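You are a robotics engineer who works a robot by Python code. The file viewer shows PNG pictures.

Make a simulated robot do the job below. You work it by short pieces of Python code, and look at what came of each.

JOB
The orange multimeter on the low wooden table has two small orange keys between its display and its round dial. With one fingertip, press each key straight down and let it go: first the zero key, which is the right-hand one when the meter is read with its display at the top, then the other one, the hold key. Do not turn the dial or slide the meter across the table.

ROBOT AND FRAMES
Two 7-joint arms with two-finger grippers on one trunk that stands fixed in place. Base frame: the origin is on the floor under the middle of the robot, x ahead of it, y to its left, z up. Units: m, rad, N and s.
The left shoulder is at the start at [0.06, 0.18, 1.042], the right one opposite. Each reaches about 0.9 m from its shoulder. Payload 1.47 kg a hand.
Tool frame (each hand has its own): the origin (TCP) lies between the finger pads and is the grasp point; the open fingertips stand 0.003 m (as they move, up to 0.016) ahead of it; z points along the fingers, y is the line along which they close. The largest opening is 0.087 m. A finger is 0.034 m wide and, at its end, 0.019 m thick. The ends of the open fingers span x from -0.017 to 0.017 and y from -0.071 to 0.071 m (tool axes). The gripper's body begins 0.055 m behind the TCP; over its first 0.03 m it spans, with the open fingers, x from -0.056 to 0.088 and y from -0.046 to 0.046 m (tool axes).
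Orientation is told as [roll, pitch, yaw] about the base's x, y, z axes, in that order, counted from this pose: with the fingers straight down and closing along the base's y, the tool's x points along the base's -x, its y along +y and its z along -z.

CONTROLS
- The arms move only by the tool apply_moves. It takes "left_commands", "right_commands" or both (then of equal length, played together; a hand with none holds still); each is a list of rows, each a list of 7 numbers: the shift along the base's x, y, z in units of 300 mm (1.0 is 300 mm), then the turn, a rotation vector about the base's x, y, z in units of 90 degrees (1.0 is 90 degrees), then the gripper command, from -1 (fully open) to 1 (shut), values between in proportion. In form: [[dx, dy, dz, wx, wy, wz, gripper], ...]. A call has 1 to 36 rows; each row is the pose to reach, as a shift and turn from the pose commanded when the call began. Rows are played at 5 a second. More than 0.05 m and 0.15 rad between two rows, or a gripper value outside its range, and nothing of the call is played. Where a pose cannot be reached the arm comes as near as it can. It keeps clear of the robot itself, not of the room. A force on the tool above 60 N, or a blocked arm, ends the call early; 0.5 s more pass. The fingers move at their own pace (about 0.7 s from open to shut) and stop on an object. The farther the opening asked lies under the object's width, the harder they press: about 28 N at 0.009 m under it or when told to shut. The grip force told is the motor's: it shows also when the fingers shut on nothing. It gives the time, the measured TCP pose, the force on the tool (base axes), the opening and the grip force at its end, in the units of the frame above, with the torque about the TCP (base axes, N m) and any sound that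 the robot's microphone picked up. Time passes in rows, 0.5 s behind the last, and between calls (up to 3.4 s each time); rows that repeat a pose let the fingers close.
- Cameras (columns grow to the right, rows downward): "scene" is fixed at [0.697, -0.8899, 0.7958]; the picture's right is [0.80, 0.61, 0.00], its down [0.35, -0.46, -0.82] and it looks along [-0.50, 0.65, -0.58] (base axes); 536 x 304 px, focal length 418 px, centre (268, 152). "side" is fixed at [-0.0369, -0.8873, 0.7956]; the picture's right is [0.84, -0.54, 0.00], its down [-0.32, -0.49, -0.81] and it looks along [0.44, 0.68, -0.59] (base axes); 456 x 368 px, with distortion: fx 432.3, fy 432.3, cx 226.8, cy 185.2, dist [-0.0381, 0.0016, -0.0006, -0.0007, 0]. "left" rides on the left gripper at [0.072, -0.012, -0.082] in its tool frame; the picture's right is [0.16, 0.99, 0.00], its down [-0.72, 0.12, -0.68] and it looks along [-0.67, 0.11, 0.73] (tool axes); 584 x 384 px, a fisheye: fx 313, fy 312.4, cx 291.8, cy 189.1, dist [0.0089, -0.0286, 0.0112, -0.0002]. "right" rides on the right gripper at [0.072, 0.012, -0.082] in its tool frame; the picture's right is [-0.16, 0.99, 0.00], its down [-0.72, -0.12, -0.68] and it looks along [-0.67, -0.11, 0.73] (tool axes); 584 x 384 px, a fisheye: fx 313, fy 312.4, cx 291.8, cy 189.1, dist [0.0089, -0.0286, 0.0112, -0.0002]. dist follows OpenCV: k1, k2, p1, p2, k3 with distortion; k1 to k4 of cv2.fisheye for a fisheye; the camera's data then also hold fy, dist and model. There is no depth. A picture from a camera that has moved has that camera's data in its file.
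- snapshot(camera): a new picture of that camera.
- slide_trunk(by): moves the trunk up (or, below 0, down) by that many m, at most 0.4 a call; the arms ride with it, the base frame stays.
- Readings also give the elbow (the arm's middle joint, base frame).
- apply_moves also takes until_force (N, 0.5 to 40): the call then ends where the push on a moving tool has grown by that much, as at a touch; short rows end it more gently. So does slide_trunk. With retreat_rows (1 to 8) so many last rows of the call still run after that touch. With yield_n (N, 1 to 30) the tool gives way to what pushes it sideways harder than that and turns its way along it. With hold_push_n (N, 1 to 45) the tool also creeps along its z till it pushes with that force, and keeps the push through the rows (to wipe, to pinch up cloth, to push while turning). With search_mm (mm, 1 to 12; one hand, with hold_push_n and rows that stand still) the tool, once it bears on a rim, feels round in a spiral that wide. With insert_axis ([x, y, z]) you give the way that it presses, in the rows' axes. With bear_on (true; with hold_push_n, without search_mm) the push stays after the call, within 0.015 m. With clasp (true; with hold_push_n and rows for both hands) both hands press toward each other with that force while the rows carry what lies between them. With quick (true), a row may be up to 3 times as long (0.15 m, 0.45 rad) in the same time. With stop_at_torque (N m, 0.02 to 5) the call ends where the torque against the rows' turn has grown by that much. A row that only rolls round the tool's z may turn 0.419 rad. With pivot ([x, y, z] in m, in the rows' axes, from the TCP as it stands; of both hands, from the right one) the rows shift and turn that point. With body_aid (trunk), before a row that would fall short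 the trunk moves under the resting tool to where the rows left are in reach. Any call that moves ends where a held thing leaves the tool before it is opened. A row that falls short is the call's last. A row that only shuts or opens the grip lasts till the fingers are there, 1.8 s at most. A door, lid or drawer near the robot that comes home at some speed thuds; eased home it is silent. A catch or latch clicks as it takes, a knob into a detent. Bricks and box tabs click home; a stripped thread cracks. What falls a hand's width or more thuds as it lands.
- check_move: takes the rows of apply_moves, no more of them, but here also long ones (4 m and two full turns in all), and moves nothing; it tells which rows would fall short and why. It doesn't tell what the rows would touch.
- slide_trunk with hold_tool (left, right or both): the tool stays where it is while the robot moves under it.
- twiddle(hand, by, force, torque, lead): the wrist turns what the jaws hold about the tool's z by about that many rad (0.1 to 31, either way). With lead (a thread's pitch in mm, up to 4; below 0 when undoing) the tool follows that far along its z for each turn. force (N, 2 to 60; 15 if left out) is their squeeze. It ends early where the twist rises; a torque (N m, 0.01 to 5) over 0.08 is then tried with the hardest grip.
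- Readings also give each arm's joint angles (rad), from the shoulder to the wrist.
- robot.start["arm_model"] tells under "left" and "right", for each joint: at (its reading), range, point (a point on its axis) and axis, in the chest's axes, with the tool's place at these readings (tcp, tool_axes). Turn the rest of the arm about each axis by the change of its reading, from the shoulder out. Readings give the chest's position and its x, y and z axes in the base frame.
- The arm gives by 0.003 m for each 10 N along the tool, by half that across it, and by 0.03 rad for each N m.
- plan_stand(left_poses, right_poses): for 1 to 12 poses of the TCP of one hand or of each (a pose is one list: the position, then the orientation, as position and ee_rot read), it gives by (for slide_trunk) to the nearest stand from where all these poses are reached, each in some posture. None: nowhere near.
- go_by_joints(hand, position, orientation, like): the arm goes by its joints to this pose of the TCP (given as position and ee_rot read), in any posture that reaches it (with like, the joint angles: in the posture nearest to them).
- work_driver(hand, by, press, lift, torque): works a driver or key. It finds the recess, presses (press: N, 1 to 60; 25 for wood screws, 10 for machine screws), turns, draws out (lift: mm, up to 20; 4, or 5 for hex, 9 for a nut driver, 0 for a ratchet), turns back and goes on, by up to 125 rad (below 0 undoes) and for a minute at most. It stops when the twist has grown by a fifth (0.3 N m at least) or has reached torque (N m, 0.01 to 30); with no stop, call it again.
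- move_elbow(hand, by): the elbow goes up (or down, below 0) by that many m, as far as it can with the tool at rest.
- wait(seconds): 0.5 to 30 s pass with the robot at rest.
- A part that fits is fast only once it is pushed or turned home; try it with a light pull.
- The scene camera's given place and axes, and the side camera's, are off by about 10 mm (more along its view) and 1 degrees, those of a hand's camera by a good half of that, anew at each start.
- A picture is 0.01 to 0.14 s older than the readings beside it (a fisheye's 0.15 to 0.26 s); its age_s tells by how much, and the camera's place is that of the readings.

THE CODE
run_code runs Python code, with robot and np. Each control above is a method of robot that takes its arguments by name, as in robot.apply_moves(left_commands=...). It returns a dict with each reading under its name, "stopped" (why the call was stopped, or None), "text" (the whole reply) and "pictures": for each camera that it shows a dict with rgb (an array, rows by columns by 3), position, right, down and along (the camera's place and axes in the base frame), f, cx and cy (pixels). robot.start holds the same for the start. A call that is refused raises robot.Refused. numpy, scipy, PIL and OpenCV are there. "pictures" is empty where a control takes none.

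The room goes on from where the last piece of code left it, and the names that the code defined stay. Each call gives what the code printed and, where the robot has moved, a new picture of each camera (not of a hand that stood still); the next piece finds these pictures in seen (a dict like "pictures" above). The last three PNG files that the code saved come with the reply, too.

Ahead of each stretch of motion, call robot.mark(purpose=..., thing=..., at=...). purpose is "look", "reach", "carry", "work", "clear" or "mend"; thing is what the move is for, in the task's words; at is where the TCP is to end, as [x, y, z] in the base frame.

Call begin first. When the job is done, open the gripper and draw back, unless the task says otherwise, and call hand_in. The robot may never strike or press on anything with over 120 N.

Request:
begin()

```text
The code runs in /workdir/runs/start0.
t: 0.0
left_position: [0.3934, -0.0153, 0.4856]
left_ee_rot: [0.001, 0.001, 0.0]
left_wrist_force: [0.3, 0.5, 0.1]
left_ft_torque: [-0.01, 0.0, 0.04]
left_gripper_width: 0.0869
left_gripper_force: 0.1
left_joint angles: [-0.175, 1.663, -0.002, 1.651, 1.274, -0.36, -1.068]
left_elbow: [0.4117, 0.1001, 0.9945]
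right_position: [0.1858, -0.5613, 0.4812]
right_ee_rot: [-0.001, -0.001, 0.0]
right_wrist_force: [-0.1, -0.9, -0.4]
right_ft_torque: [-0.02, 0.0, 0.01]
right_gripper_width: 0.0868
right_gripper_force: 0.1
right_joint angles: [1.229, 1.223, -0.115, 1.587, -0.204, 0.0, -1.045]
right_elbow: [0.1753, -0.5248, 1.0125]
trunk travel left (down, up): [-0.041, 0.189]
chest position: [0.0308, 0.0001, 1.0424]
chest axes: [[1.0, 0.0, 0.0], [0.0, 1.0, 0.0], [0.0, 0.0, 1.0]]
at 0 s; pictures: scene, right, left, side
```

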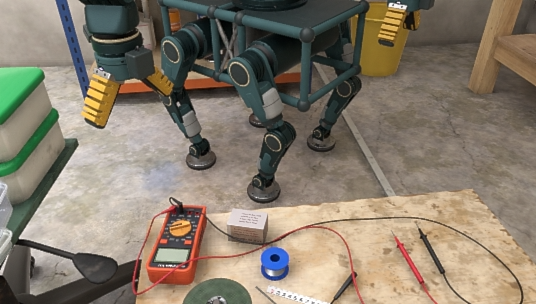

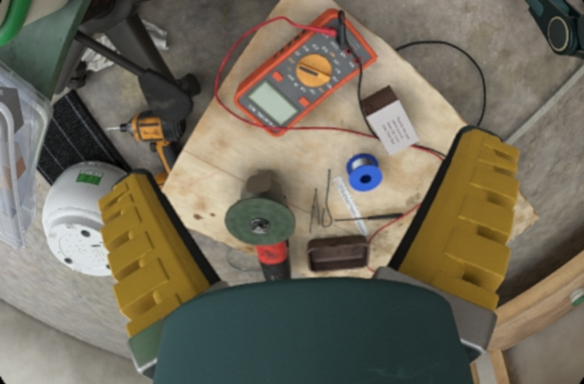

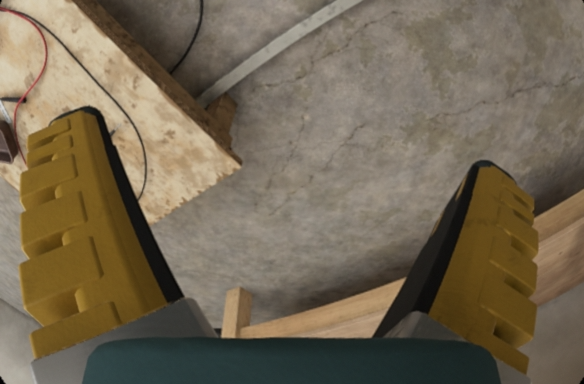

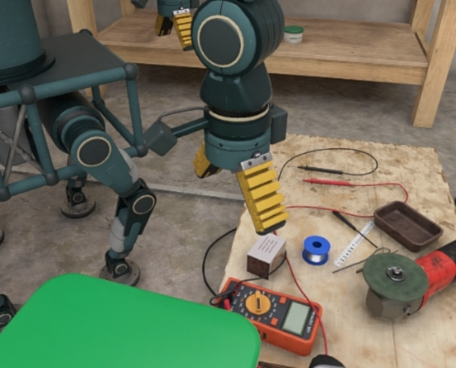

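```python
from PIL import Image
import cv2, json
P=robot.start['pictures']
for k,v in P.items():
    print(k,{a:(b if a!='rgb' else b.shape) for a,b in v.items()})
print({k:v for k,v in robot.start.items() if k not in('pictures','text')})
def crop(p,box,s,name):
    im=Image.fromarray(p['rgb']).crop(box); im=im.resize((im.width*s,im.height*s),Image.LANCZOS); im.save(name)
crop(P['scene'],(130,185,240,295),9,'a.png')
crop(P['right'],(220,0,390,150),7,'b.png')
crop(P['side'],(205,260,335,368),8,'c.png')
```

```text
scene {'position': array([ 0.697 , -0.8899,  0.7958]), 'right': array([0.796 , 0.6053, 0.    ]), 'down': array([ 0.3482, -0.4579, -0.818 ]), 'along': array([-0.4951,  0.6511, -0.5753]), 'f': 417.6, 'cx': 268.0, 'cy': 152.0, 'age_s': 0.129, 'rgb': (304, 536, 3)}
right {'position': array([ 0.1142, -0.5505,  0.5642]), 'right': array([1.576e-01, 9.875e-01, 6.000e-04]), 'down': array([ 0.7236, -0.1159,  0.6804]), 'along': array([ 0.6719, -0.1068, -0.7328]), 'f': 313.0, 'cx': 291.8, 'cy': 189.1, 'fy': 312.4, 'dist': array([ 0.0089, -0.0286,  0.0112, -0.0002]), 'model': 'fisheye', 'age_s': 0.224, 'rgb': (384, 584, 3)}
left {'position': array([ 0.3219, -0.0271,  0.5665]), 'right': array([-1.580e-01,  9.874e-01, -6.000e-04]), 'down': array([0.7235, 0.1162, 0.6804]), 'along': array([ 0.672 ,  0.1071, -0.7328]), 'f': 313.0, 'cx': 291.8, 'cy': 189.1, 'fy': 312.4, 'dist': array([ 0.0089, -0.0286,  0.0112, -0.0002]), 'model': 'fisheye', 'age_s': 0.23, 'rgb': (384, 584, 3)}
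side {'position': array([-0.0369, -0.8873,  0.7956]), 'right': array([ 0.8391, -0.5439,  0.    ]), 'down': array([-0.3196, -0.493 , -0.8092]), 'along': array([ 0.4402,  0.679 , -0.5875]), 'f': 432.3, 'cx': 226.8, 'cy': 185.2, 'fy': 432.3, 'dist': array([-0.0381,  0.0016, -0.0006, -0.0007,  0.    ]), 'model': 'radial', 'age_s': 0.131, 'rgb': (368, 456, 3)}
{'stopped': None, 't': 0.0, 'left_position': [0.3934, -0.0153, 0.4856], 'left_ee_rot': [0.001, 0.001, 0.0], 'left_wrist_force': [0.3, 0.5, 0.1], 'left_ft_torque': [-0.01, 0.0, 0.04], 'left_gripper_width': 0.0869, 'left_gripper_force': 0.1, 'left_joint angles': [-0.175, 1.663, -0.002, 1.651, 1.274, -0.36, -1.068], 'left_elbow': [0.4117, 0.1001, 0.9945], 'right_position': [0.1858, -0.5613, 0.4812], 'right_ee_rot': [-0.001, -0.001, 0.0], 'right_wrist_force': [-0.1, -0.9, -0.4], 'right_ft_torque': [-0.02, 0.0, 0.01], 'right_gripper_width': 0.0868, 'right_gripper_force': 0.1, 'right_joint angles': [1.229, 1.223, -0.115, 1.587, -0.204, 0.0, -1.045], 'right_elbow': [0.1753, -0.5248, 1.0125], 'trunk travel left (down, up)': [-0.041, 0.189], 'chest position': [0.0308, 0.0001, 1.0424], 'chest axes': [[1.0, 0.0, 0.0], [0.0, 1.0, 0.0], [0.0, 0.0, 1.0]], 'arm_model': {'left': {'at': [-0.17523, 1.66365, -0.00192, 1.65091, 1.27374, -0.35884, -1.06849], 'range': [[-2.25147, 2.25147], [-1.46608, 2.05949], [-2.56563, 2.56563], [0.03491, 2.56563], [-2.86234, 2.86234], [-2.00713, 2.00713], [-3.00197, 3.00197]], 'point': [[0.03, 0.1229, -0.1556], [0.03, 0.1797, 0.0], [0.1371, 0.1584, -0.003], [0.3835, 0.0966, -0.0453], [0.4017, 0.0552, -0.1499], [0.3631, -0.0151, -0.3638], [0.3631, -0.0151, -0.4338]], 'axis': [[0.0, 0.3429, 0.9394], [0.1744, 0.925, -0.3376], [-0.9805, 0.1949, 0.0276], [0.1745, 0.9256, -0.3359], [0.1691, 0.3079, 0.9363], [-0.8765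, 0.4815, -0.0001], [0.0, 0.0001, 1.0]], 'slides': [False, False, False, False, False, False, False], 'tcp': [0.3631, -0.0151, -0.5562], 'tool_axes': [[-1.0, 0.0, 0.0], [0.0, 1.0, -0.0001], [0.0, -0.0001, -1.0]]}, 'right': {'at': [1.22906, 1.22313, -0.11502, 1.5865, -0.2042, 0.0007, -1.0458], 'range': [[-2.25147, 2.25147], [-1.46608, 2.05949], [-2.56563, 2.56563], [0.03491, 2.56563], [-2.86234, 2.86234], [-2.00713, 2.00713], [-3.00197, 3.00197]], 'point': [[0.03, -0.1229, -0.1556], [0.03, -0.1797, 0.0], [0.0644, -0.2833, 0.0018], [0.1449, -0.5257, -0.0316], [0.1568, -0.5613, -0.1391], [0.1568, -0.5615, -0.3675], [0.1568, -0.5615, -0.4375]], 'axis': [[0.0, 0.3429, -0.9394], [0.9422, 0.3149, 0.1149], [0.3151, -0.9489, 0.0164], [0.9491, 0.3152, 0.0001], [0.0003, -0.0005, -1.0], [0.8654, 0.5011, 0.0], [0.0, 0.0, -1.0]], 'slides': [False, False, False, False, False, False, False], 'tcp': [0.1568, -0.5615, -0.5599], 'tool_axes': [[-1.0, 0.0, 0.0], [0.0, 1.0, 0.0], [0.0, 0.0, -1.0]]}}}
at 0 s; pictures: a.png, b.png, c.png
```

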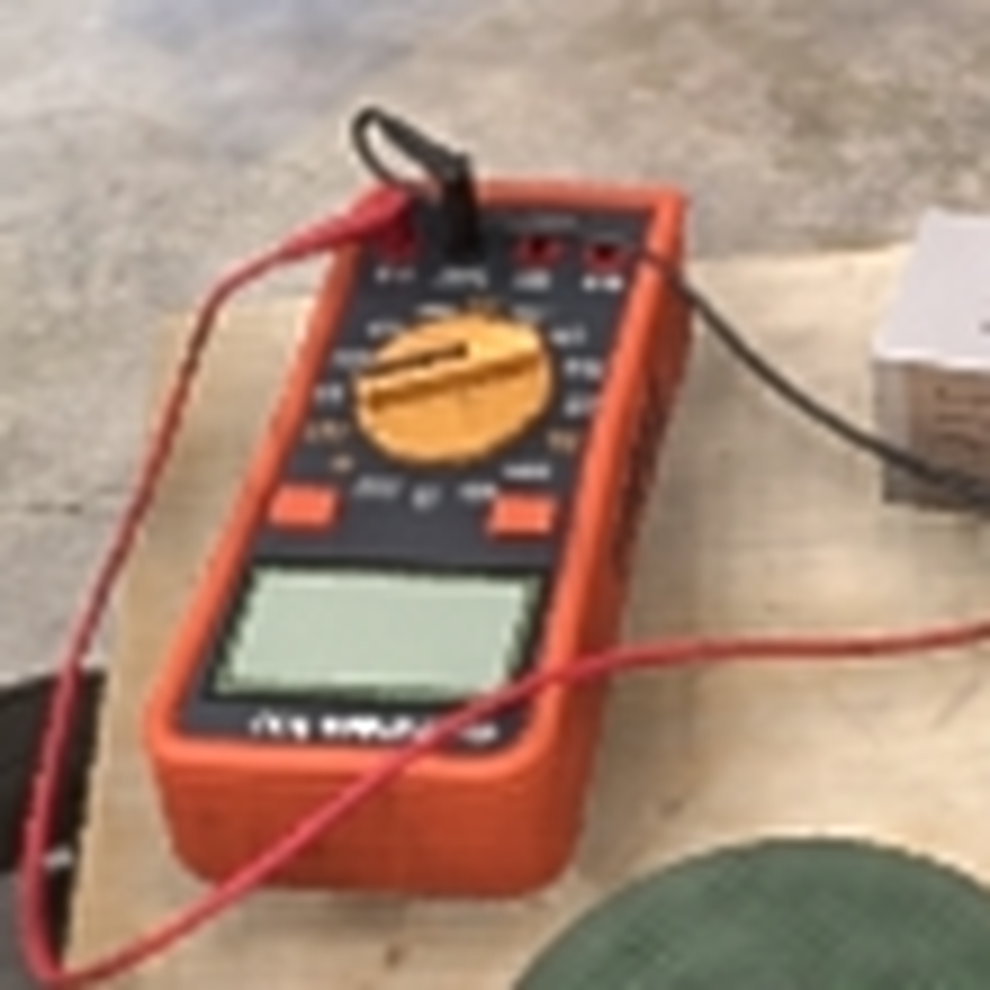

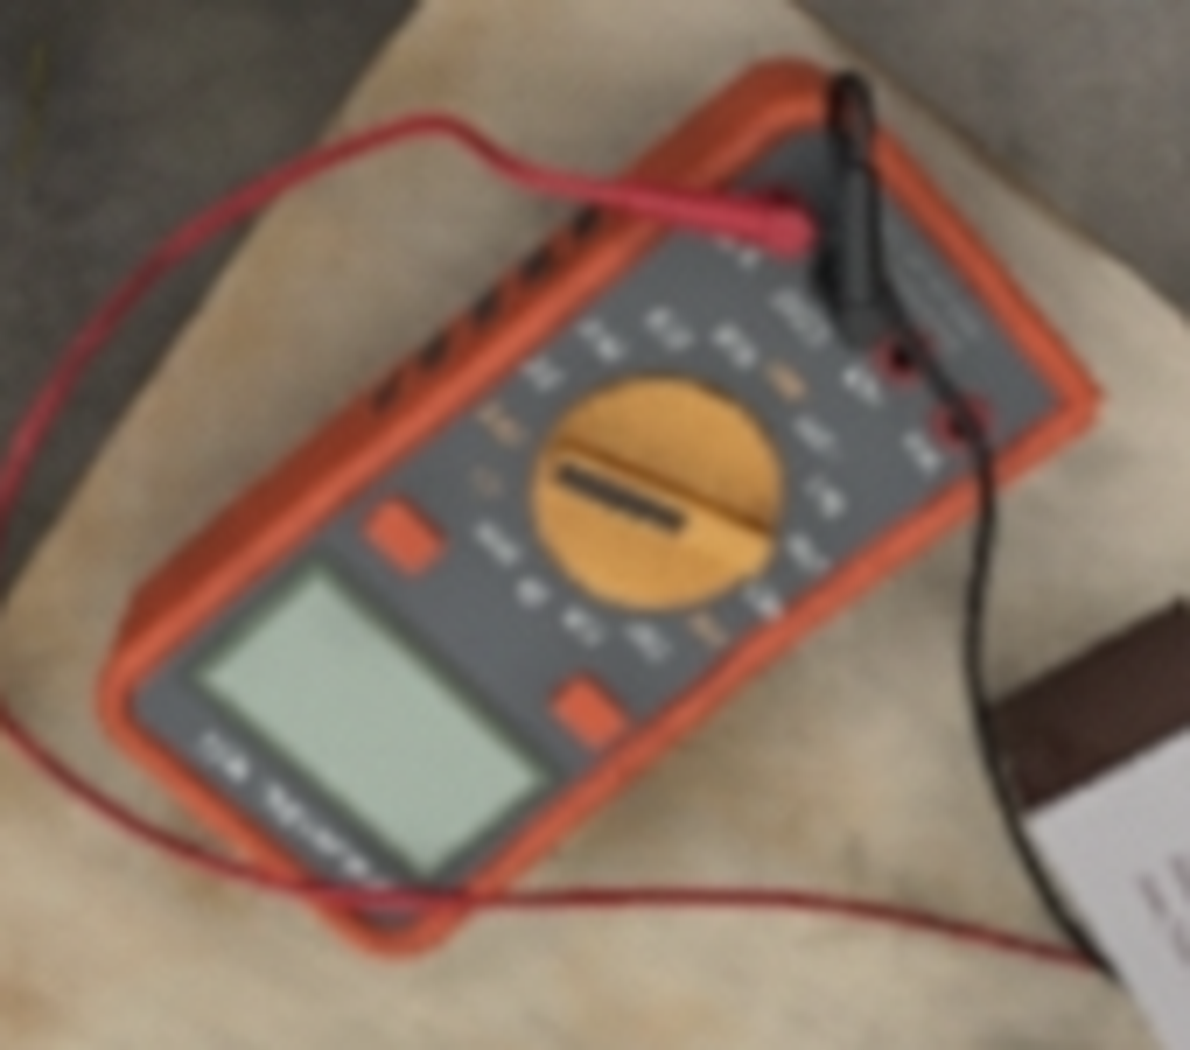

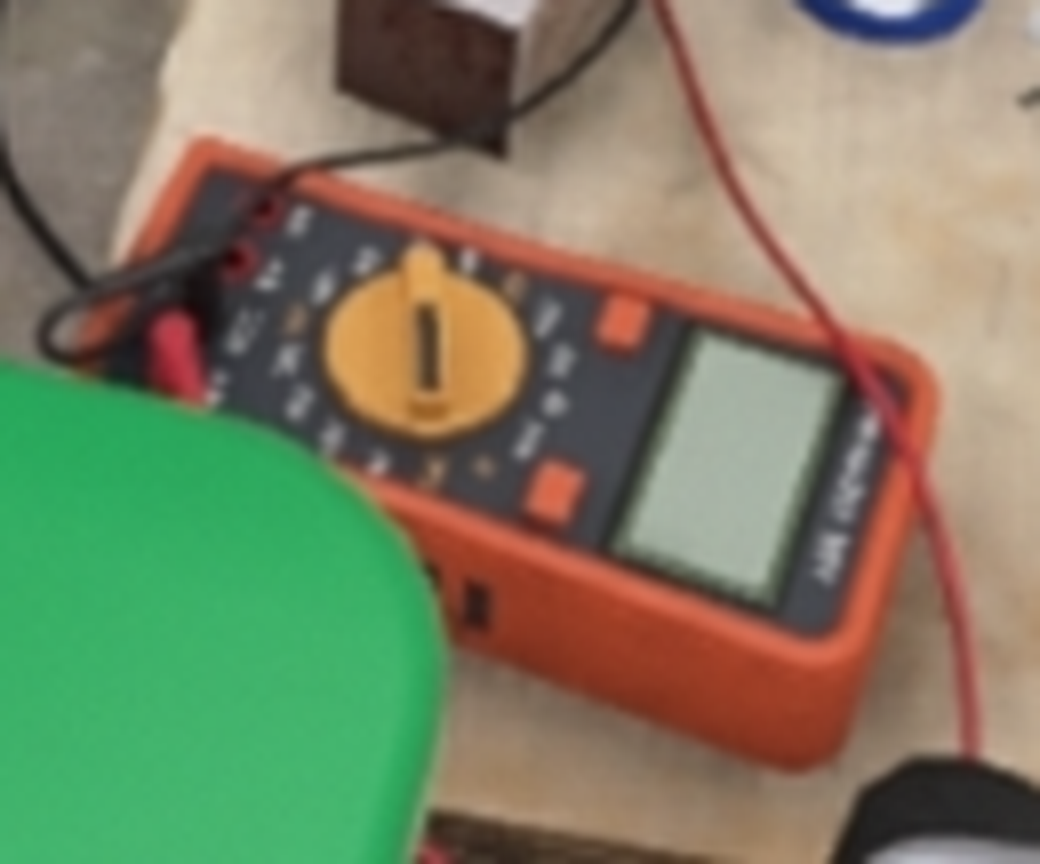

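```python
from scipy.spatial.transform import Rotation as Rot
from scipy.optimize import least_squares
def Rc(p): return np.array([p['right'],p['down'],p['along']]).T
def Kof(p): return np.array([[p['f'],0,p['cx']],[0,p.get('fy',p['f']),p['cy']],[0,0,1.]])
def ray(p,uv):
    uv=np.array(uv,float).reshape(1,1,2); K=Kof(p)
    if p.get('model')=='fisheye': n=cv2.fisheye.undistortPoints(uv,K,np.array(p['dist']))
    else: n=cv2.undistortPoints(uv,K,np.array(p.get('dist',np.zeros(5))))
    d=Rc(p)@np.r_[n.ravel(),1]; return d/np.linalg.norm(d)
def proj(p,X,dp=np.zeros(6)):
    X=np.array(X,float).reshape(-1,3); R=Rc(p)@Rot.from_rotvec(dp[3:]).as_matrix()
    Xc=((X-p['position']-Rc(p)@dp[:3])@R).reshape(-1,1,3); K=Kof(p)
    if p.get('model')=='fisheye': uv=cv2.fisheye.projectPoints(Xc,np.zeros(3),np.zeros(3),K,np.array(p['dist']))[0]
    else: uv=cv2.projectPoints(Xc,np.zeros(3),np.zeros(3),K,np.array(p.get('dist',np.zeros(5))))[0]
    return uv.reshape(-1,2)
def tri(obs):
    A=np.zeros((3,3));b=np.zeros(3)
    for p,uv in obs:
        d=ray(p,uv);M=np.eye(3)-np.outer(d,d);A+=M;b+=M@p['position']
    X=np.linalg.solve(A,b)
    return X,[np.round(proj(p,X)[0]-uv,1) for p,uv in obs]
def un(uv,box,s): return np.array([box[0]+uv[0]/s-.5,box[1]+uv[1]/s-.5])
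S=lambda u,v:un((u,v),(130,185),9); Rr=lambda u,v:un((u,v),(220,0),7); D=lambda u,v:un((u,v),(205,260),8)
pts0={'kA':(S(303,503),Rr(403,539),D(555,488)),'kB':(S(522,512),Rr(589,713),D(623,319)),
'd1':(S(257,568),Rr(318,572),D(620,545)),'d2':(S(530,578),Rr(545,777),D(700,335)),'d3':(S(500,703),Rr(428,876),D(840,376)),'d4':(S(215,690),Rr(198,680),D(770,597)),
'j1':(S(540,247),Rr(902,358),D(238,261)),'j2':(S(604,252),Rr(962,425),D(265,209))}
for k,(a,b,c) in pts0.items():
    X,r=tri([(P['scene'],a),(P['right'],b),(P['side'],c)]); print(k,X.round(4),r, tri([(P['scene'],a),(P['side'],c)])[0].round(4))
for k,n in (('scene','a'),('right','b'),('side','c')):
    h,w=P[k]['rgb'].shape[:2]; crop(P[k],(0,0,w,h),3,n+'.png')
```

```text
kA [ 0.241  -0.5888  0.247 ] [array([ 2.5, -2.2]), array([-2.1,  1.4]), array([-0.1,  2.9])] [ 0.2419 -0.5913  0.2496]
kB [ 0.2764 -0.5646  0.2469] [array([ 2.2, -2.2]), array([-1.7,  1.7]), array([-0.2,  3. ])] [ 0.2775 -0.5671  0.2497]
d1 [ 0.2449 -0.6037  0.2441] [array([ 2.8, -2.2]), array([-2.5,  1.1]), array([-0. ,  2.8])] [ 0.2456 -0.6065  0.247 ]
d2 [ 0.2883 -0.574   0.2441] [array([ 2.4, -2.1]), array([-2.1,  1.5]), array([-0.4,  2.7])] [ 0.2892 -0.5768  0.2472]
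d3 [ 0.3051 -0.597   0.2428] [array([ 3. , -2.6]), array([-2.2,  1.7]), array([-0.2,  3.3])] [ 0.306  -0.6     0.2463]
d4 [ 0.2612 -0.6274  0.2428] [array([ 3.2, -2.3]), array([-2.7,  1.4]), array([-0.2,  3.1])] [ 0.2619 -0.6304  0.2463]
j1 [ 0.2225 -0.5092  0.2449] [array([ 1.6, -1.9]), array([-1.4,  1.2]), array([0. , 2.5])] [ 0.2235 -0.5111  0.2467]
j2 [ 0.2344 -0.5013  0.245 ] [array([ 1.9, -2.2]), array([-1.8,  1.2]), array([-0. ,  2.7])] [ 0.2354 -0.5036  0.247 ]
at 0 s; pictures: a.png, b.png, c.png
```

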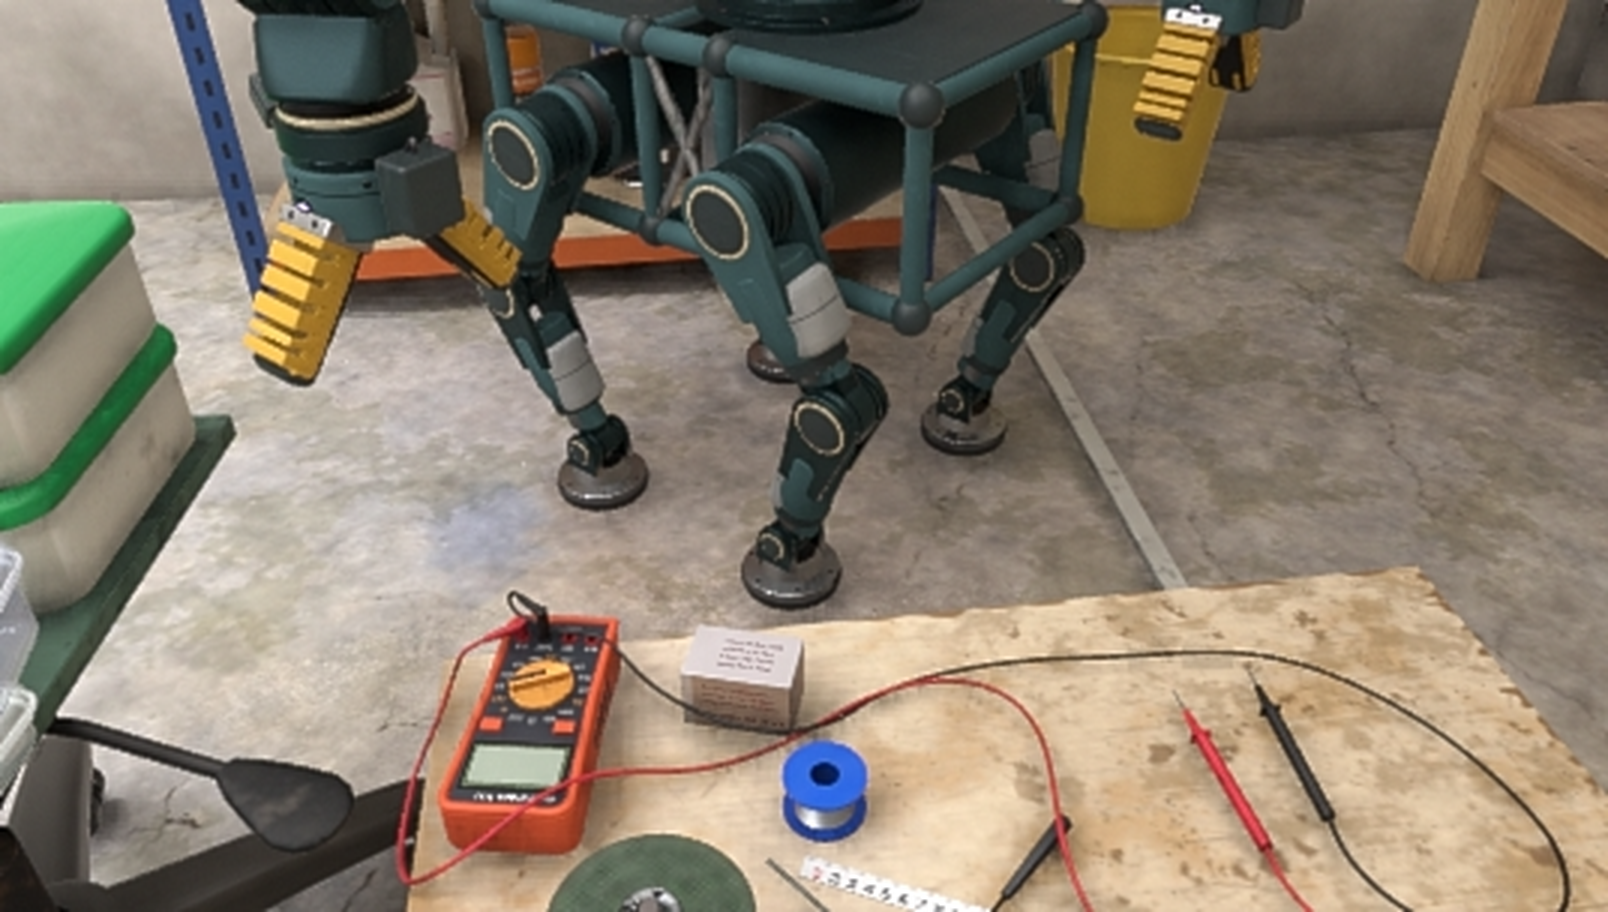

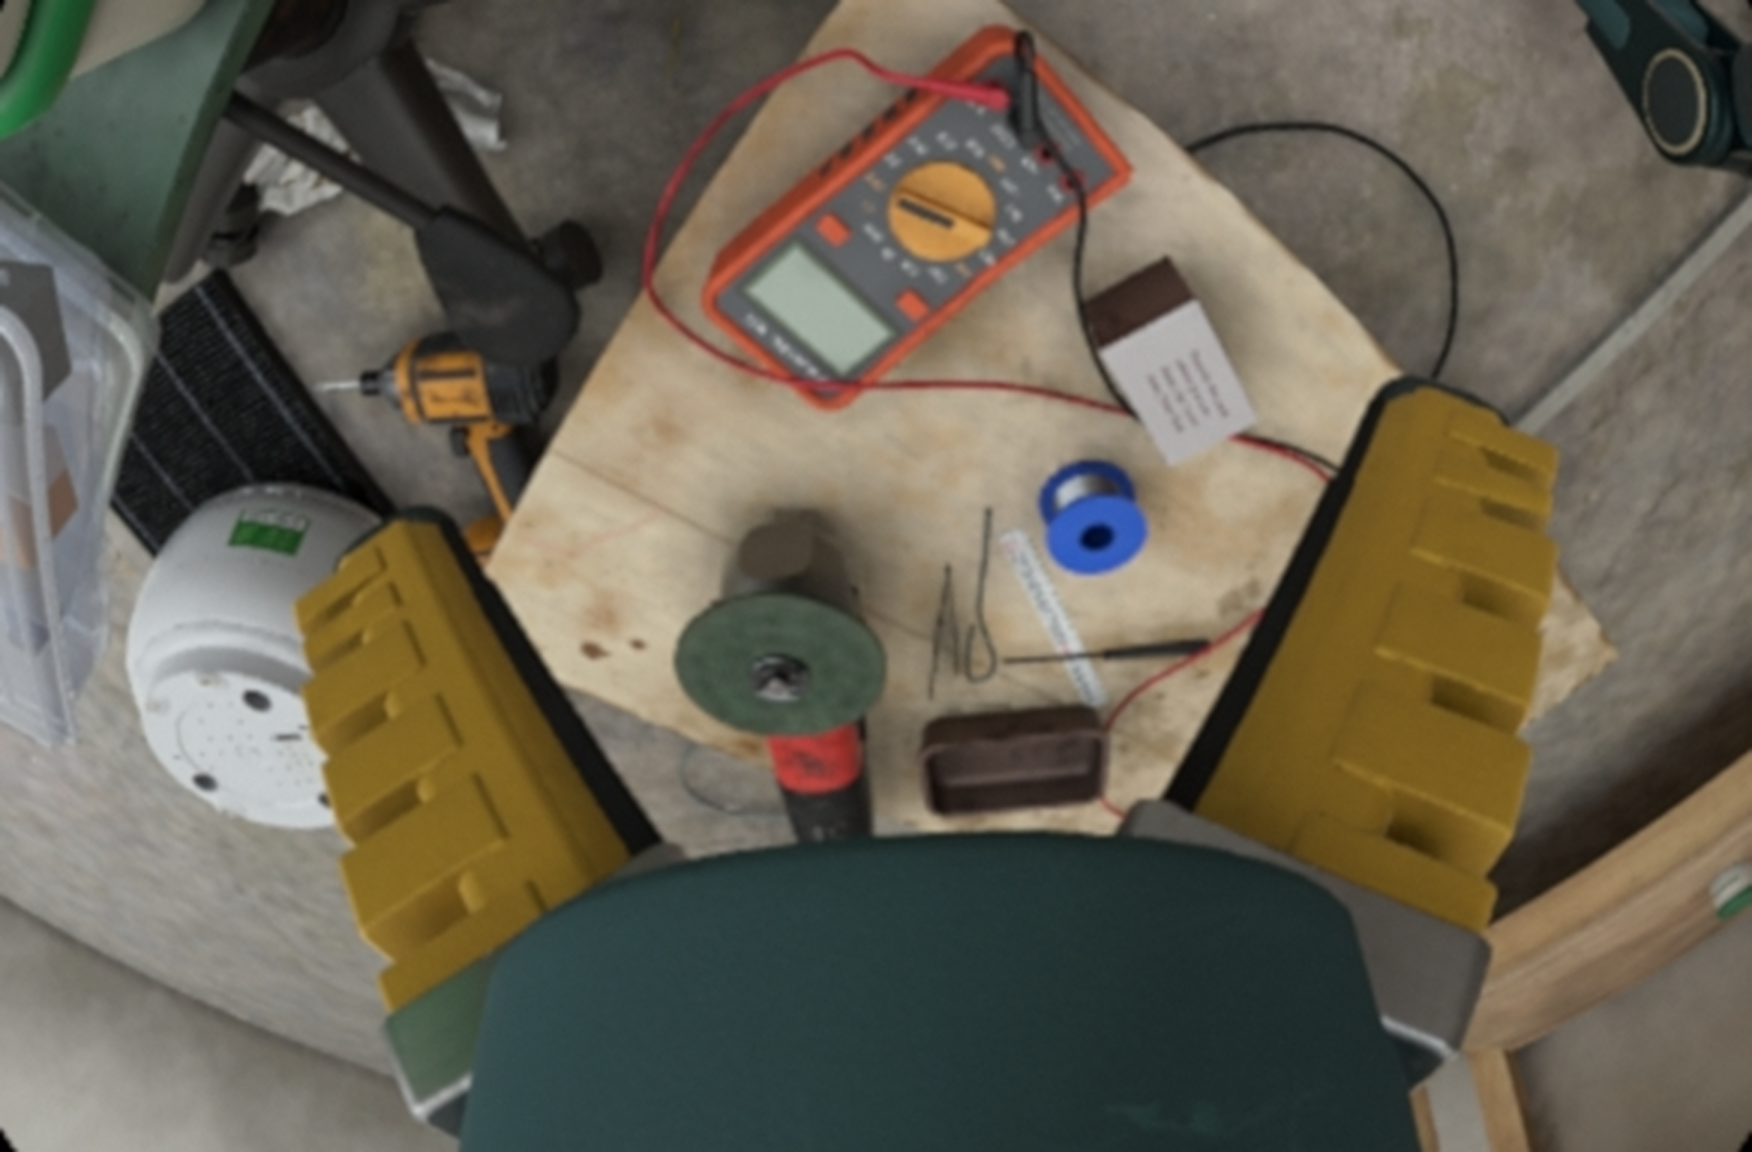

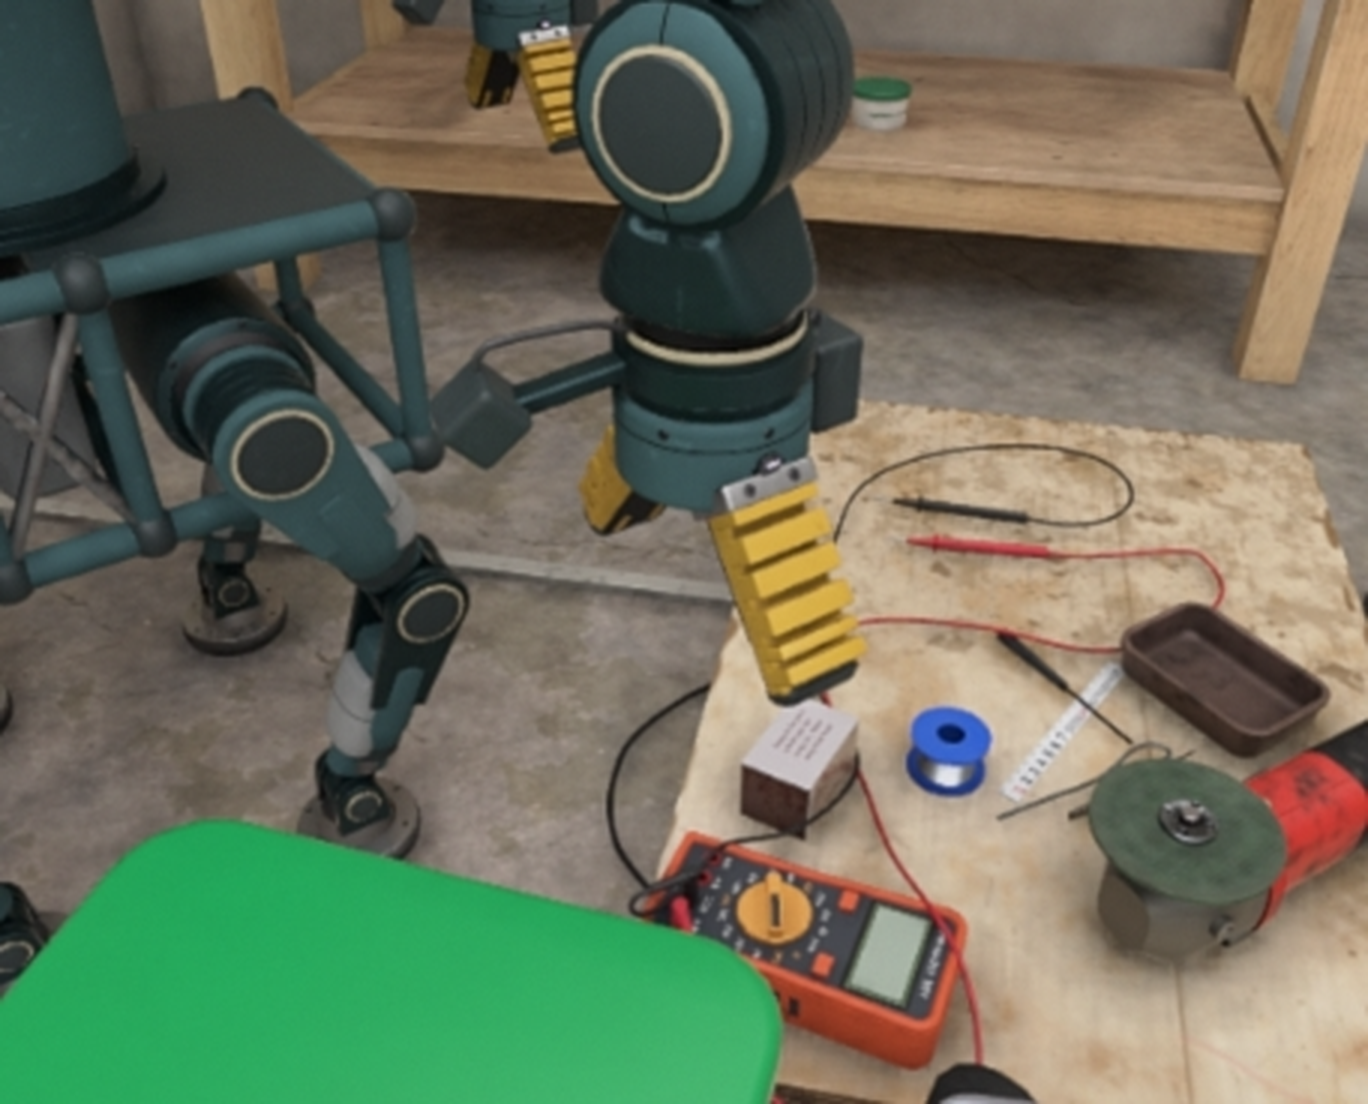

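```python
def cr(p,box,s,g=1.0):
    a=(255*(p['rgb']/255.)**g).astype(np.uint8)
    im=Image.fromarray(a).crop(box); return im.resize((im.width*s,im.height*s),Image.BICUBIC)
def hcat(ims,name):
    W=sum(i.width for i in ims);H=max(i.height for i in ims);o=Image.new('RGB',(W,H));x=0
    for i in ims:o.paste(i,(x,0));x+=i.width
    o.save(name)
hcat([cr(P['scene'],(75,55,185,135),9,.7),cr(P['scene'],(370,0,430,60),9,.7)],'a.png')
hcat([cr(P['side'],(185,135,300,245),9,.7),cr(P['side'],(150,0,200,60),9,.7)],'b.png')
hcat([cr(P['right'],(90,155,200,265),7,.6),cr(P['right'],(420,110,530,220),7,.6)],'c.png')
kA=np.array([.241,-.5888,.247]);kB=np.array([.2764,-.5646,.247])
r=(kA-kB);r/=np.linalg.norm(r);u=np.cross([0,0,1],r);print(r,u)
m=robot.start['arm_model']['right']
def fk(q,chest=np.array([0.0308,0.0001,1.0424])):
    R=np.eye(3);t=np.zeros(3);pts=[]
    for i in range(7):
        p=np.array(m['point'][i]);a=np.array(m['axis'][i]);Ri=Rot.from_rotvec(a/np.linalg.norm(a)*(q[i]-m['at'][i])).as_matrix()
        pts.append(R@p+t+chest)
        t=t+R@(p-Ri@p);R=R@Ri
    return R@np.array(m['tcp'])+t+chest,R@np.array(m['tool_axes']).T,np.array(pts)
for e in (0.035,.1,.2,.3,.4,.5,.7,1.):
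    q=list(m['at']);q[3]=e;p=fk(q)[2];print(e,np.linalg.norm(p[5]-p[1]))
```

```text
[-0.825536   -0.56434947  0.        ] [ 0.56434947 -0.825536    0.        ]
0.035 0.7011447106982728
0.1 0.7028164381054011
0.2 0.7039408149583497
0.3 0.703308478928487
0.4 0.7009210180240898
0.5 0.696784428206887
0.7 0.6833097899581048
1.0 0.6503803093877656
at 0 s; pictures: a.png, b.png, c.png
```

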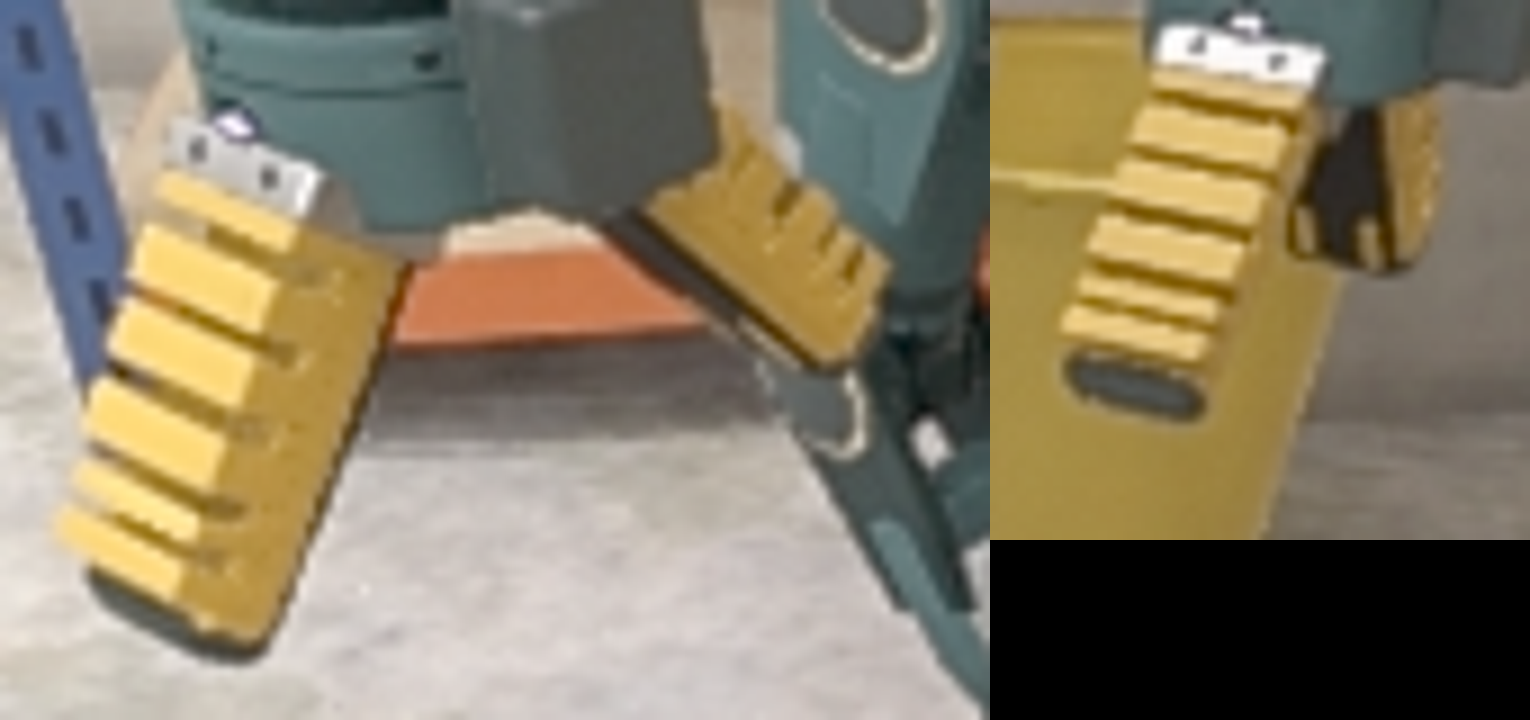

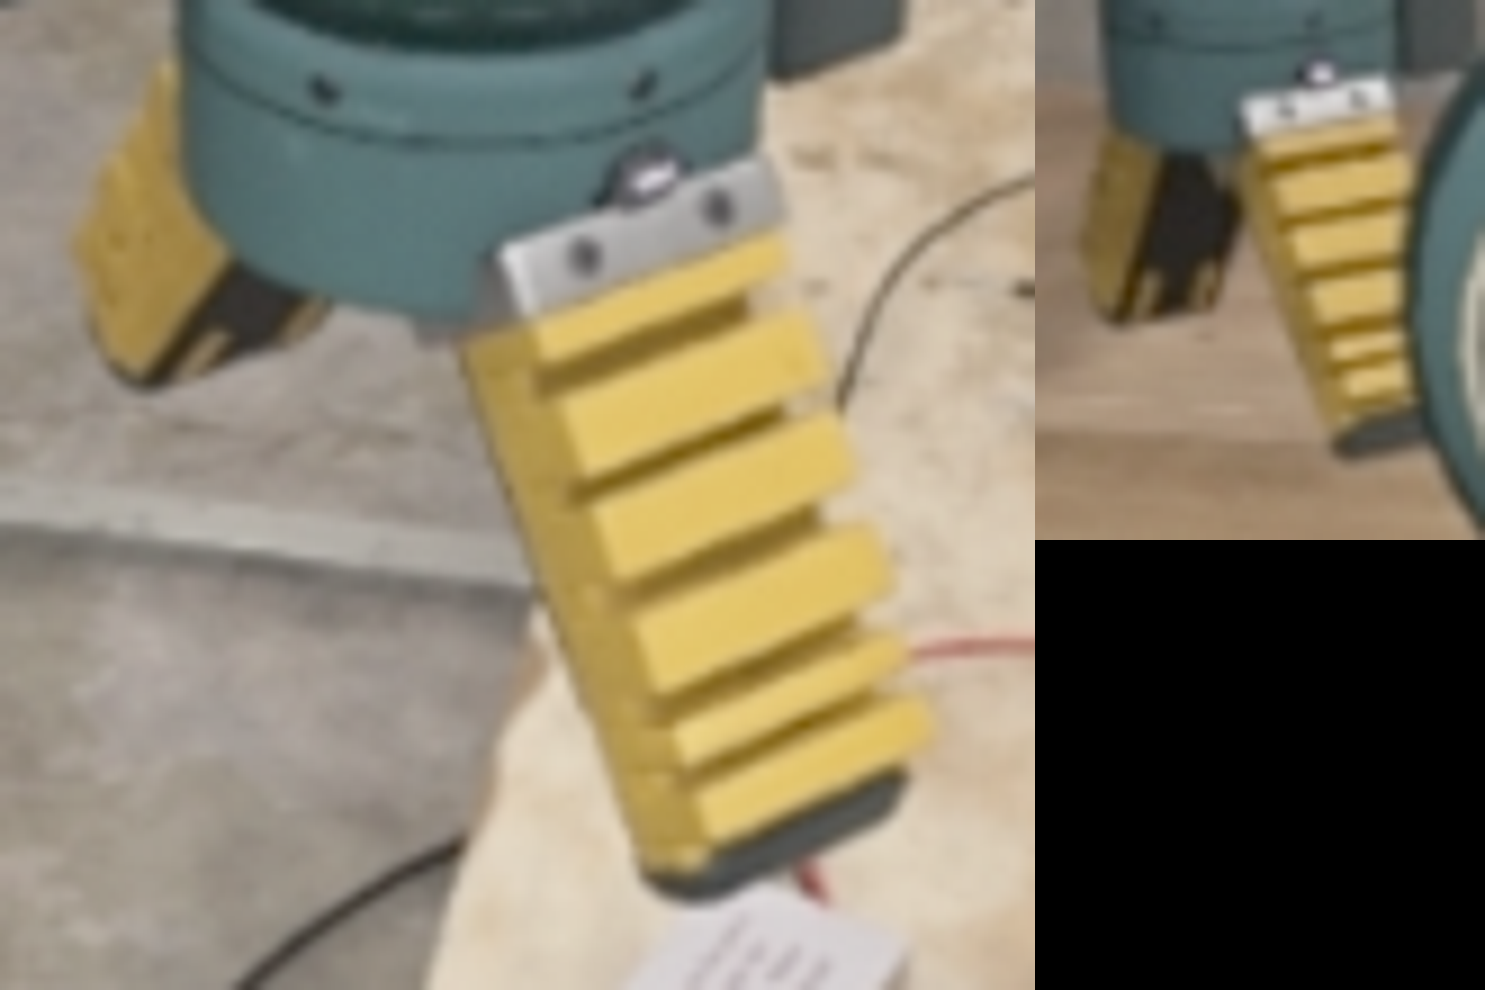

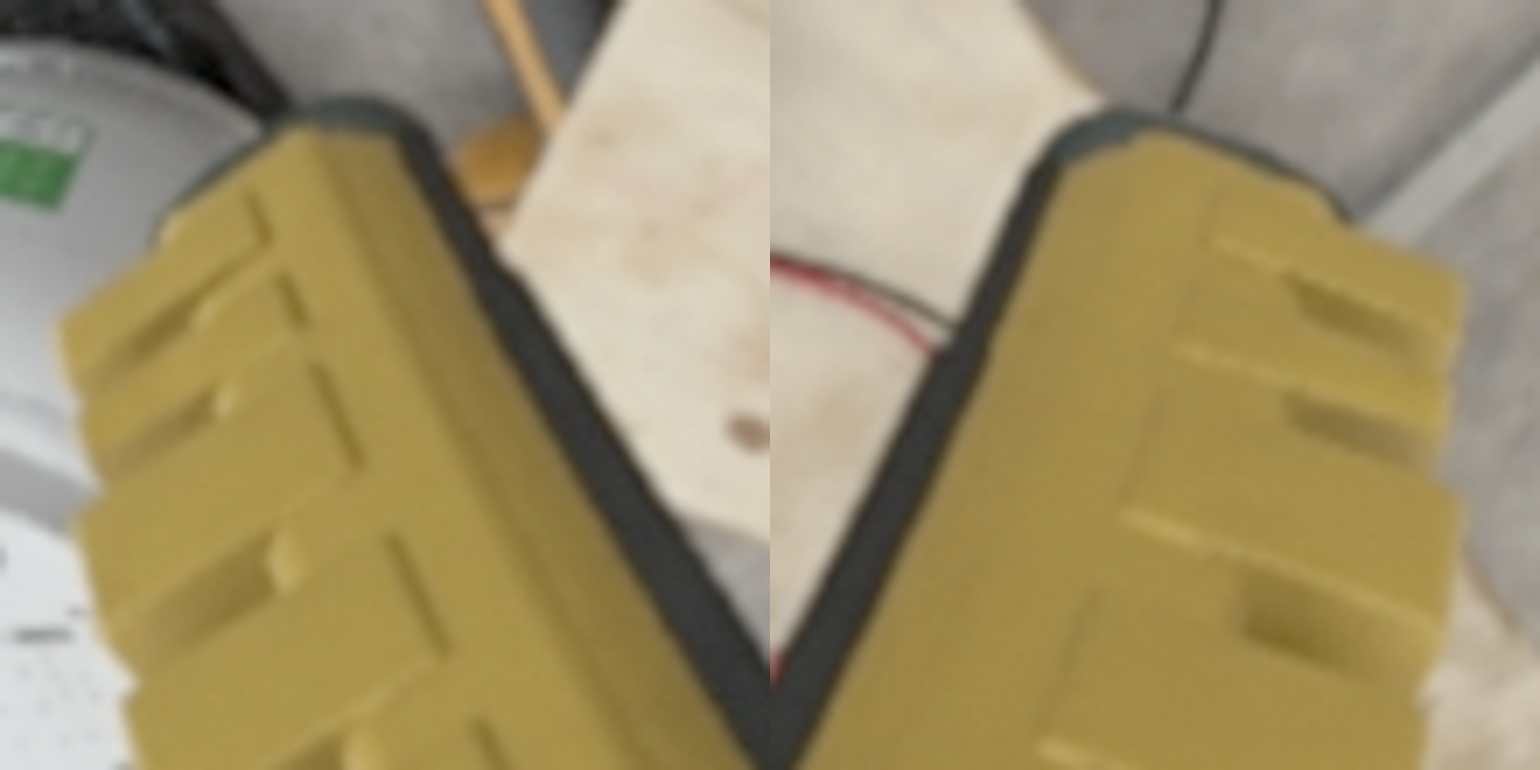

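```python
R0=np.diag([-1.,1,-1])
def Rt(e): return Rot.from_euler('xyz',e).as_matrix()@R0
st=robot.start
TR=(np.array(st['right_position']),Rt(st['right_ee_rot']));TL=(np.array(st['left_position']),Rt(st['left_ee_rot']))
s1=lambda u,v:un((u,v),(75,55),9); s2=lambda u,v:un((u-990,v),(370,0),9)
d1=lambda u,v:un((u,v),(185,135),9); d2=lambda u,v:un((u-1035,v),(150,0),9)
r1=lambda u,v:un((u,v),(90,155),7); r2=lambda u,v:un((u-770,v),(420,110),7)
# tool obs: cam, picture, T, name, signs, uv   (tool +x = base -x)
TO=[('side',P['side'],TR,'scr',(1,-1),d1(585,257)),('side',P['side'],TR,'scr',(-1,-1),d1(718,208)),
('scene',P['scene'],TR,'scr',(1,-1),s1(197,150)),('scene',P['scene'],TR,'scr',(-1,-1),s1(269,179)),
('scene',P['scene'],TL,'scr',(1,-1),s2(1198,45)),('scene',P['scene'],TL,'scr',(-1,-1),s2(1277,62)),
('side',P['side'],TL,'scr',(1,-1),d2(1287,110)),('side',P['side'],TL,'scr',(-1,-1),d2(1358,98)),
('side',P['side'],TR,'rib',(1,-1),d1(712,842)),('side',P['side'],TR,'rib',(-1,-1),d1(936,738)),('side',P['side'],TR,'rib',(1,1),d1(72,243)),
('scene',P['scene'],TR,'rib',(1,-1),s1(55,535)),('scene',P['scene'],TR,'rib',(-1,-1),s1(178,598)),('scene',P['scene'],TR,'rib',(-1,1),s1(893,266)),
('right',P['right'],TR,'rib',(1,-1),r1(58,325)),('right',P['right'],TR,'rib',(1,1),r2(1468,272)),
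('scene',P['scene'],TL,'rib',(1,-1),s2(1060,332)),('scene',P['scene'],TL,'rib',(-1,-1),s2(1200,364)),
('side',P['side'],TR,'bs',(1,-1),d1(322,90)),('side',P['side'],TR,'bs',(-1,-1),d1(643,87)),
]
TO=TO[:-2]
WO=[]
for k,(a,b,c) in pts0.items():
    WO+=[('scene',P['scene'],k,a),('right',P['right'],k,b),('side',P['side'],k,c)]
T0={'scr':[.009,.04,-.06],'rib':[.017,.07,-.015]}
def BA(verbose=True):
    global DP,W,TP
    cams=['scene','side','right'];wn=sorted({o[2] for o in WO});tn=sorted({o[3] for o in TO})
    x0=np.r_[np.zeros(18),np.concatenate([tri([(o[1],o[3]) for o in WO if o[2]==n])[0] for n in wn]),np.concatenate([T0[n] for n in tn])]
    def unp(x): return {c:x[6*i:6*i+6] for i,c in enumerate(cams)},{n:x[18+3*i:21+3*i] for i,n in enumerate(wn)},{n:x[18+3*len(wn)+3*i:][:3] for i,n in enumerate(tn)}
    def res(x):
        dp,w,t=unp(x);o=[]
        for c,p,T,n,s,uv in TO:o+=list((proj(p,T[0]+T[1]@(t[n]*[s[0],s[1],1]),dp[c])[0]-uv)/(1.5 if c=='right' else .7))
        for c,p,n,uv in WO:o+=list((proj(p,w[n],dp[c])[0]-uv)/(.8 if c=='right' else .5))
        for c in cams:
            k=.6 if c=='right' else 1
            o+=list(dp[c]/(k*np.array([.007,.007,.012,.012,.012,.012])))
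        return np.array(o)
    s=least_squares(res,x0,x_scale=.01);DP,W,TP=unp(s.x)
    C=np.sqrt(np.diag(np.linalg.inv(s.jac.T@s.jac)));sd=unp(C)
    if verbose:
        print('rms',np.sqrt(np.mean(s.fun**2)),'max',np.abs(s.fun).max());print(s.fun[:2*len(TO)].round(1))
        for dct,e in zip((DP,W,TP),sd):
            for k in dct:print(k,dct[k].round(4),e[k].round(4))
BA()
def cor(p,c):
    q=dict(p);dp=DP[c];R=Rc(p)@Rot.from_rotvec(dp[3:]).as_matrix();q['position']=p['position']+Rc(p)@dp[:3];q['right'],q['down'],q['along']=R.T;return q
C={c:cor(P[c],c) for c in DP}
def onx(p,uv,T,x):
    o=T[1].T@(p['position']-T[0]);d=T[1].T@ray(p,uv);return o+d*(x-o[0])/d[0]
print('profile')
for uv in [(350,95),(410,115),(435,155),(300,108),(265,125),(165,205),(155,240),(310,130),(390,140),(500,265),(770,650)]:print(uv,onx(C['right'],r1(*uv),TR,.015).round(4))
for uv in [(1120,105),(1060,130),(1025,175),(1170,112),(1320,185),(1350,220),(1160,135),(1065,175),(800,600)]:print(uv,onx(C['right'],r2(*uv),TR,.015).round(4))
for uv in [(262,660),(235,660),(275,640),(410,265),(180,630)]:print(uv,onx(C['scene'],s1(*uv),TR,-.015).round(4))
```

```text
rms 0.3331416604541878 max 1.0377288054645393
[ 0.3  0.3  0.2  0.2  0.3 -0.5  0.2 -0.3  0.2  0.3  0.3 -0.1  0.2 -0.1
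  0.2 -0.   0.  -0.3 -0.1 -0.2 -1.   0.4  0.1  0.3 -0.2  0.4 -0.3 -0.1
 -0.1  0.1 -0.2 -0.   0.1 -0.2 -0.4 -0.3]
scene [ 0.0047 -0.0011 -0.0064 -0.0016  0.0006  0.0012] [0.0047 0.0047 0.0031 0.0062 0.0058 0.0035]
side [-0.0024  0.0073 -0.0046 -0.0021  0.0026  0.0051] [0.0018 0.0033 0.0033 0.0025 0.0034 0.004 ]
right [-0.0038 -0.0001 -0.0043  0.0025 -0.0012  0.0039] [0.001  0.0028 0.0031 0.0052 0.0044 0.0036]
d1 [ 0.2431 -0.6055  0.2371] [0.0013 0.001  0.0052]
d2 [ 0.2876 -0.5753  0.2368] [0.0014 0.001  0.0052]
d3 [ 0.3045 -0.5987  0.2357] [0.0015 0.001  0.0052]
d4 [ 0.2594 -0.6296  0.236 ] [0.0014 0.0011 0.0052]
j1 [ 0.2211 -0.5088  0.2368] [0.0013 0.0012 0.0053]
j2 [ 0.2333 -0.5007  0.2368] [0.0014 0.0012 0.0053]
kA [ 0.2392 -0.5902  0.2398] [0.0013 0.001  0.0052]
kB [ 0.2756 -0.5657  0.2396] [0.0014 0.001  0.0052]
rib [ 0.0164  0.0745 -0.0153] [0.0004 0.0006 0.0041]
scr [ 0.0094  0.0376 -0.0716] [0.0004 0.0008 0.0041]
profile
(350, 95) [ 0.015  -0.0628  0.0029]
(410, 115) [ 0.015  -0.0575 -0.0001]
(435, 155) [ 0.015  -0.0543 -0.0041]
(300, 108) [ 0.015  -0.0663  0.0025]
(265, 125) [ 0.015  -0.0684  0.0015]
(165, 205) [ 0.015  -0.073  -0.0045]
(155, 240) [ 0.015  -0.0722 -0.0075]
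(310, 130) [ 0.015  -0.0645  0.0002]
(390, 140) [ 0.015  -0.058  -0.0021]
(500, 265) [ 0.015  -0.0468 -0.0138]
(770, 650) [ 0.015  -0.0268 -0.0384]
(1120, 105) [0.015  0.0634 0.0029]
(1060, 130) [0.015  0.0588 0.0011]
(1025, 175) [ 0.015   0.0551 -0.0026]
(1170, 112) [0.015  0.0661 0.0019]
(1320, 185) [ 0.015   0.0715 -0.0056]
(1350, 220) [ 0.015   0.0716 -0.0087]
(1160, 135) [ 0.015   0.0644 -0.0001]
(1065, 175) [ 0.015   0.0573 -0.0029]
(800, 600) [ 0.015   0.0338 -0.029 ]
(262, 660) [-0.015  -0.0625  0.0022]
(235, 660) [-0.015  -0.0669 -0.    ]
(275, 640) [-0.015  -0.0594 -0.0001]
(410, 265) [-0.015  -0.0207 -0.0517]
(180, 630) [-0.015  -0.0745 -0.0093]
at 0 s; pictures: none, as the robot has not moved
```

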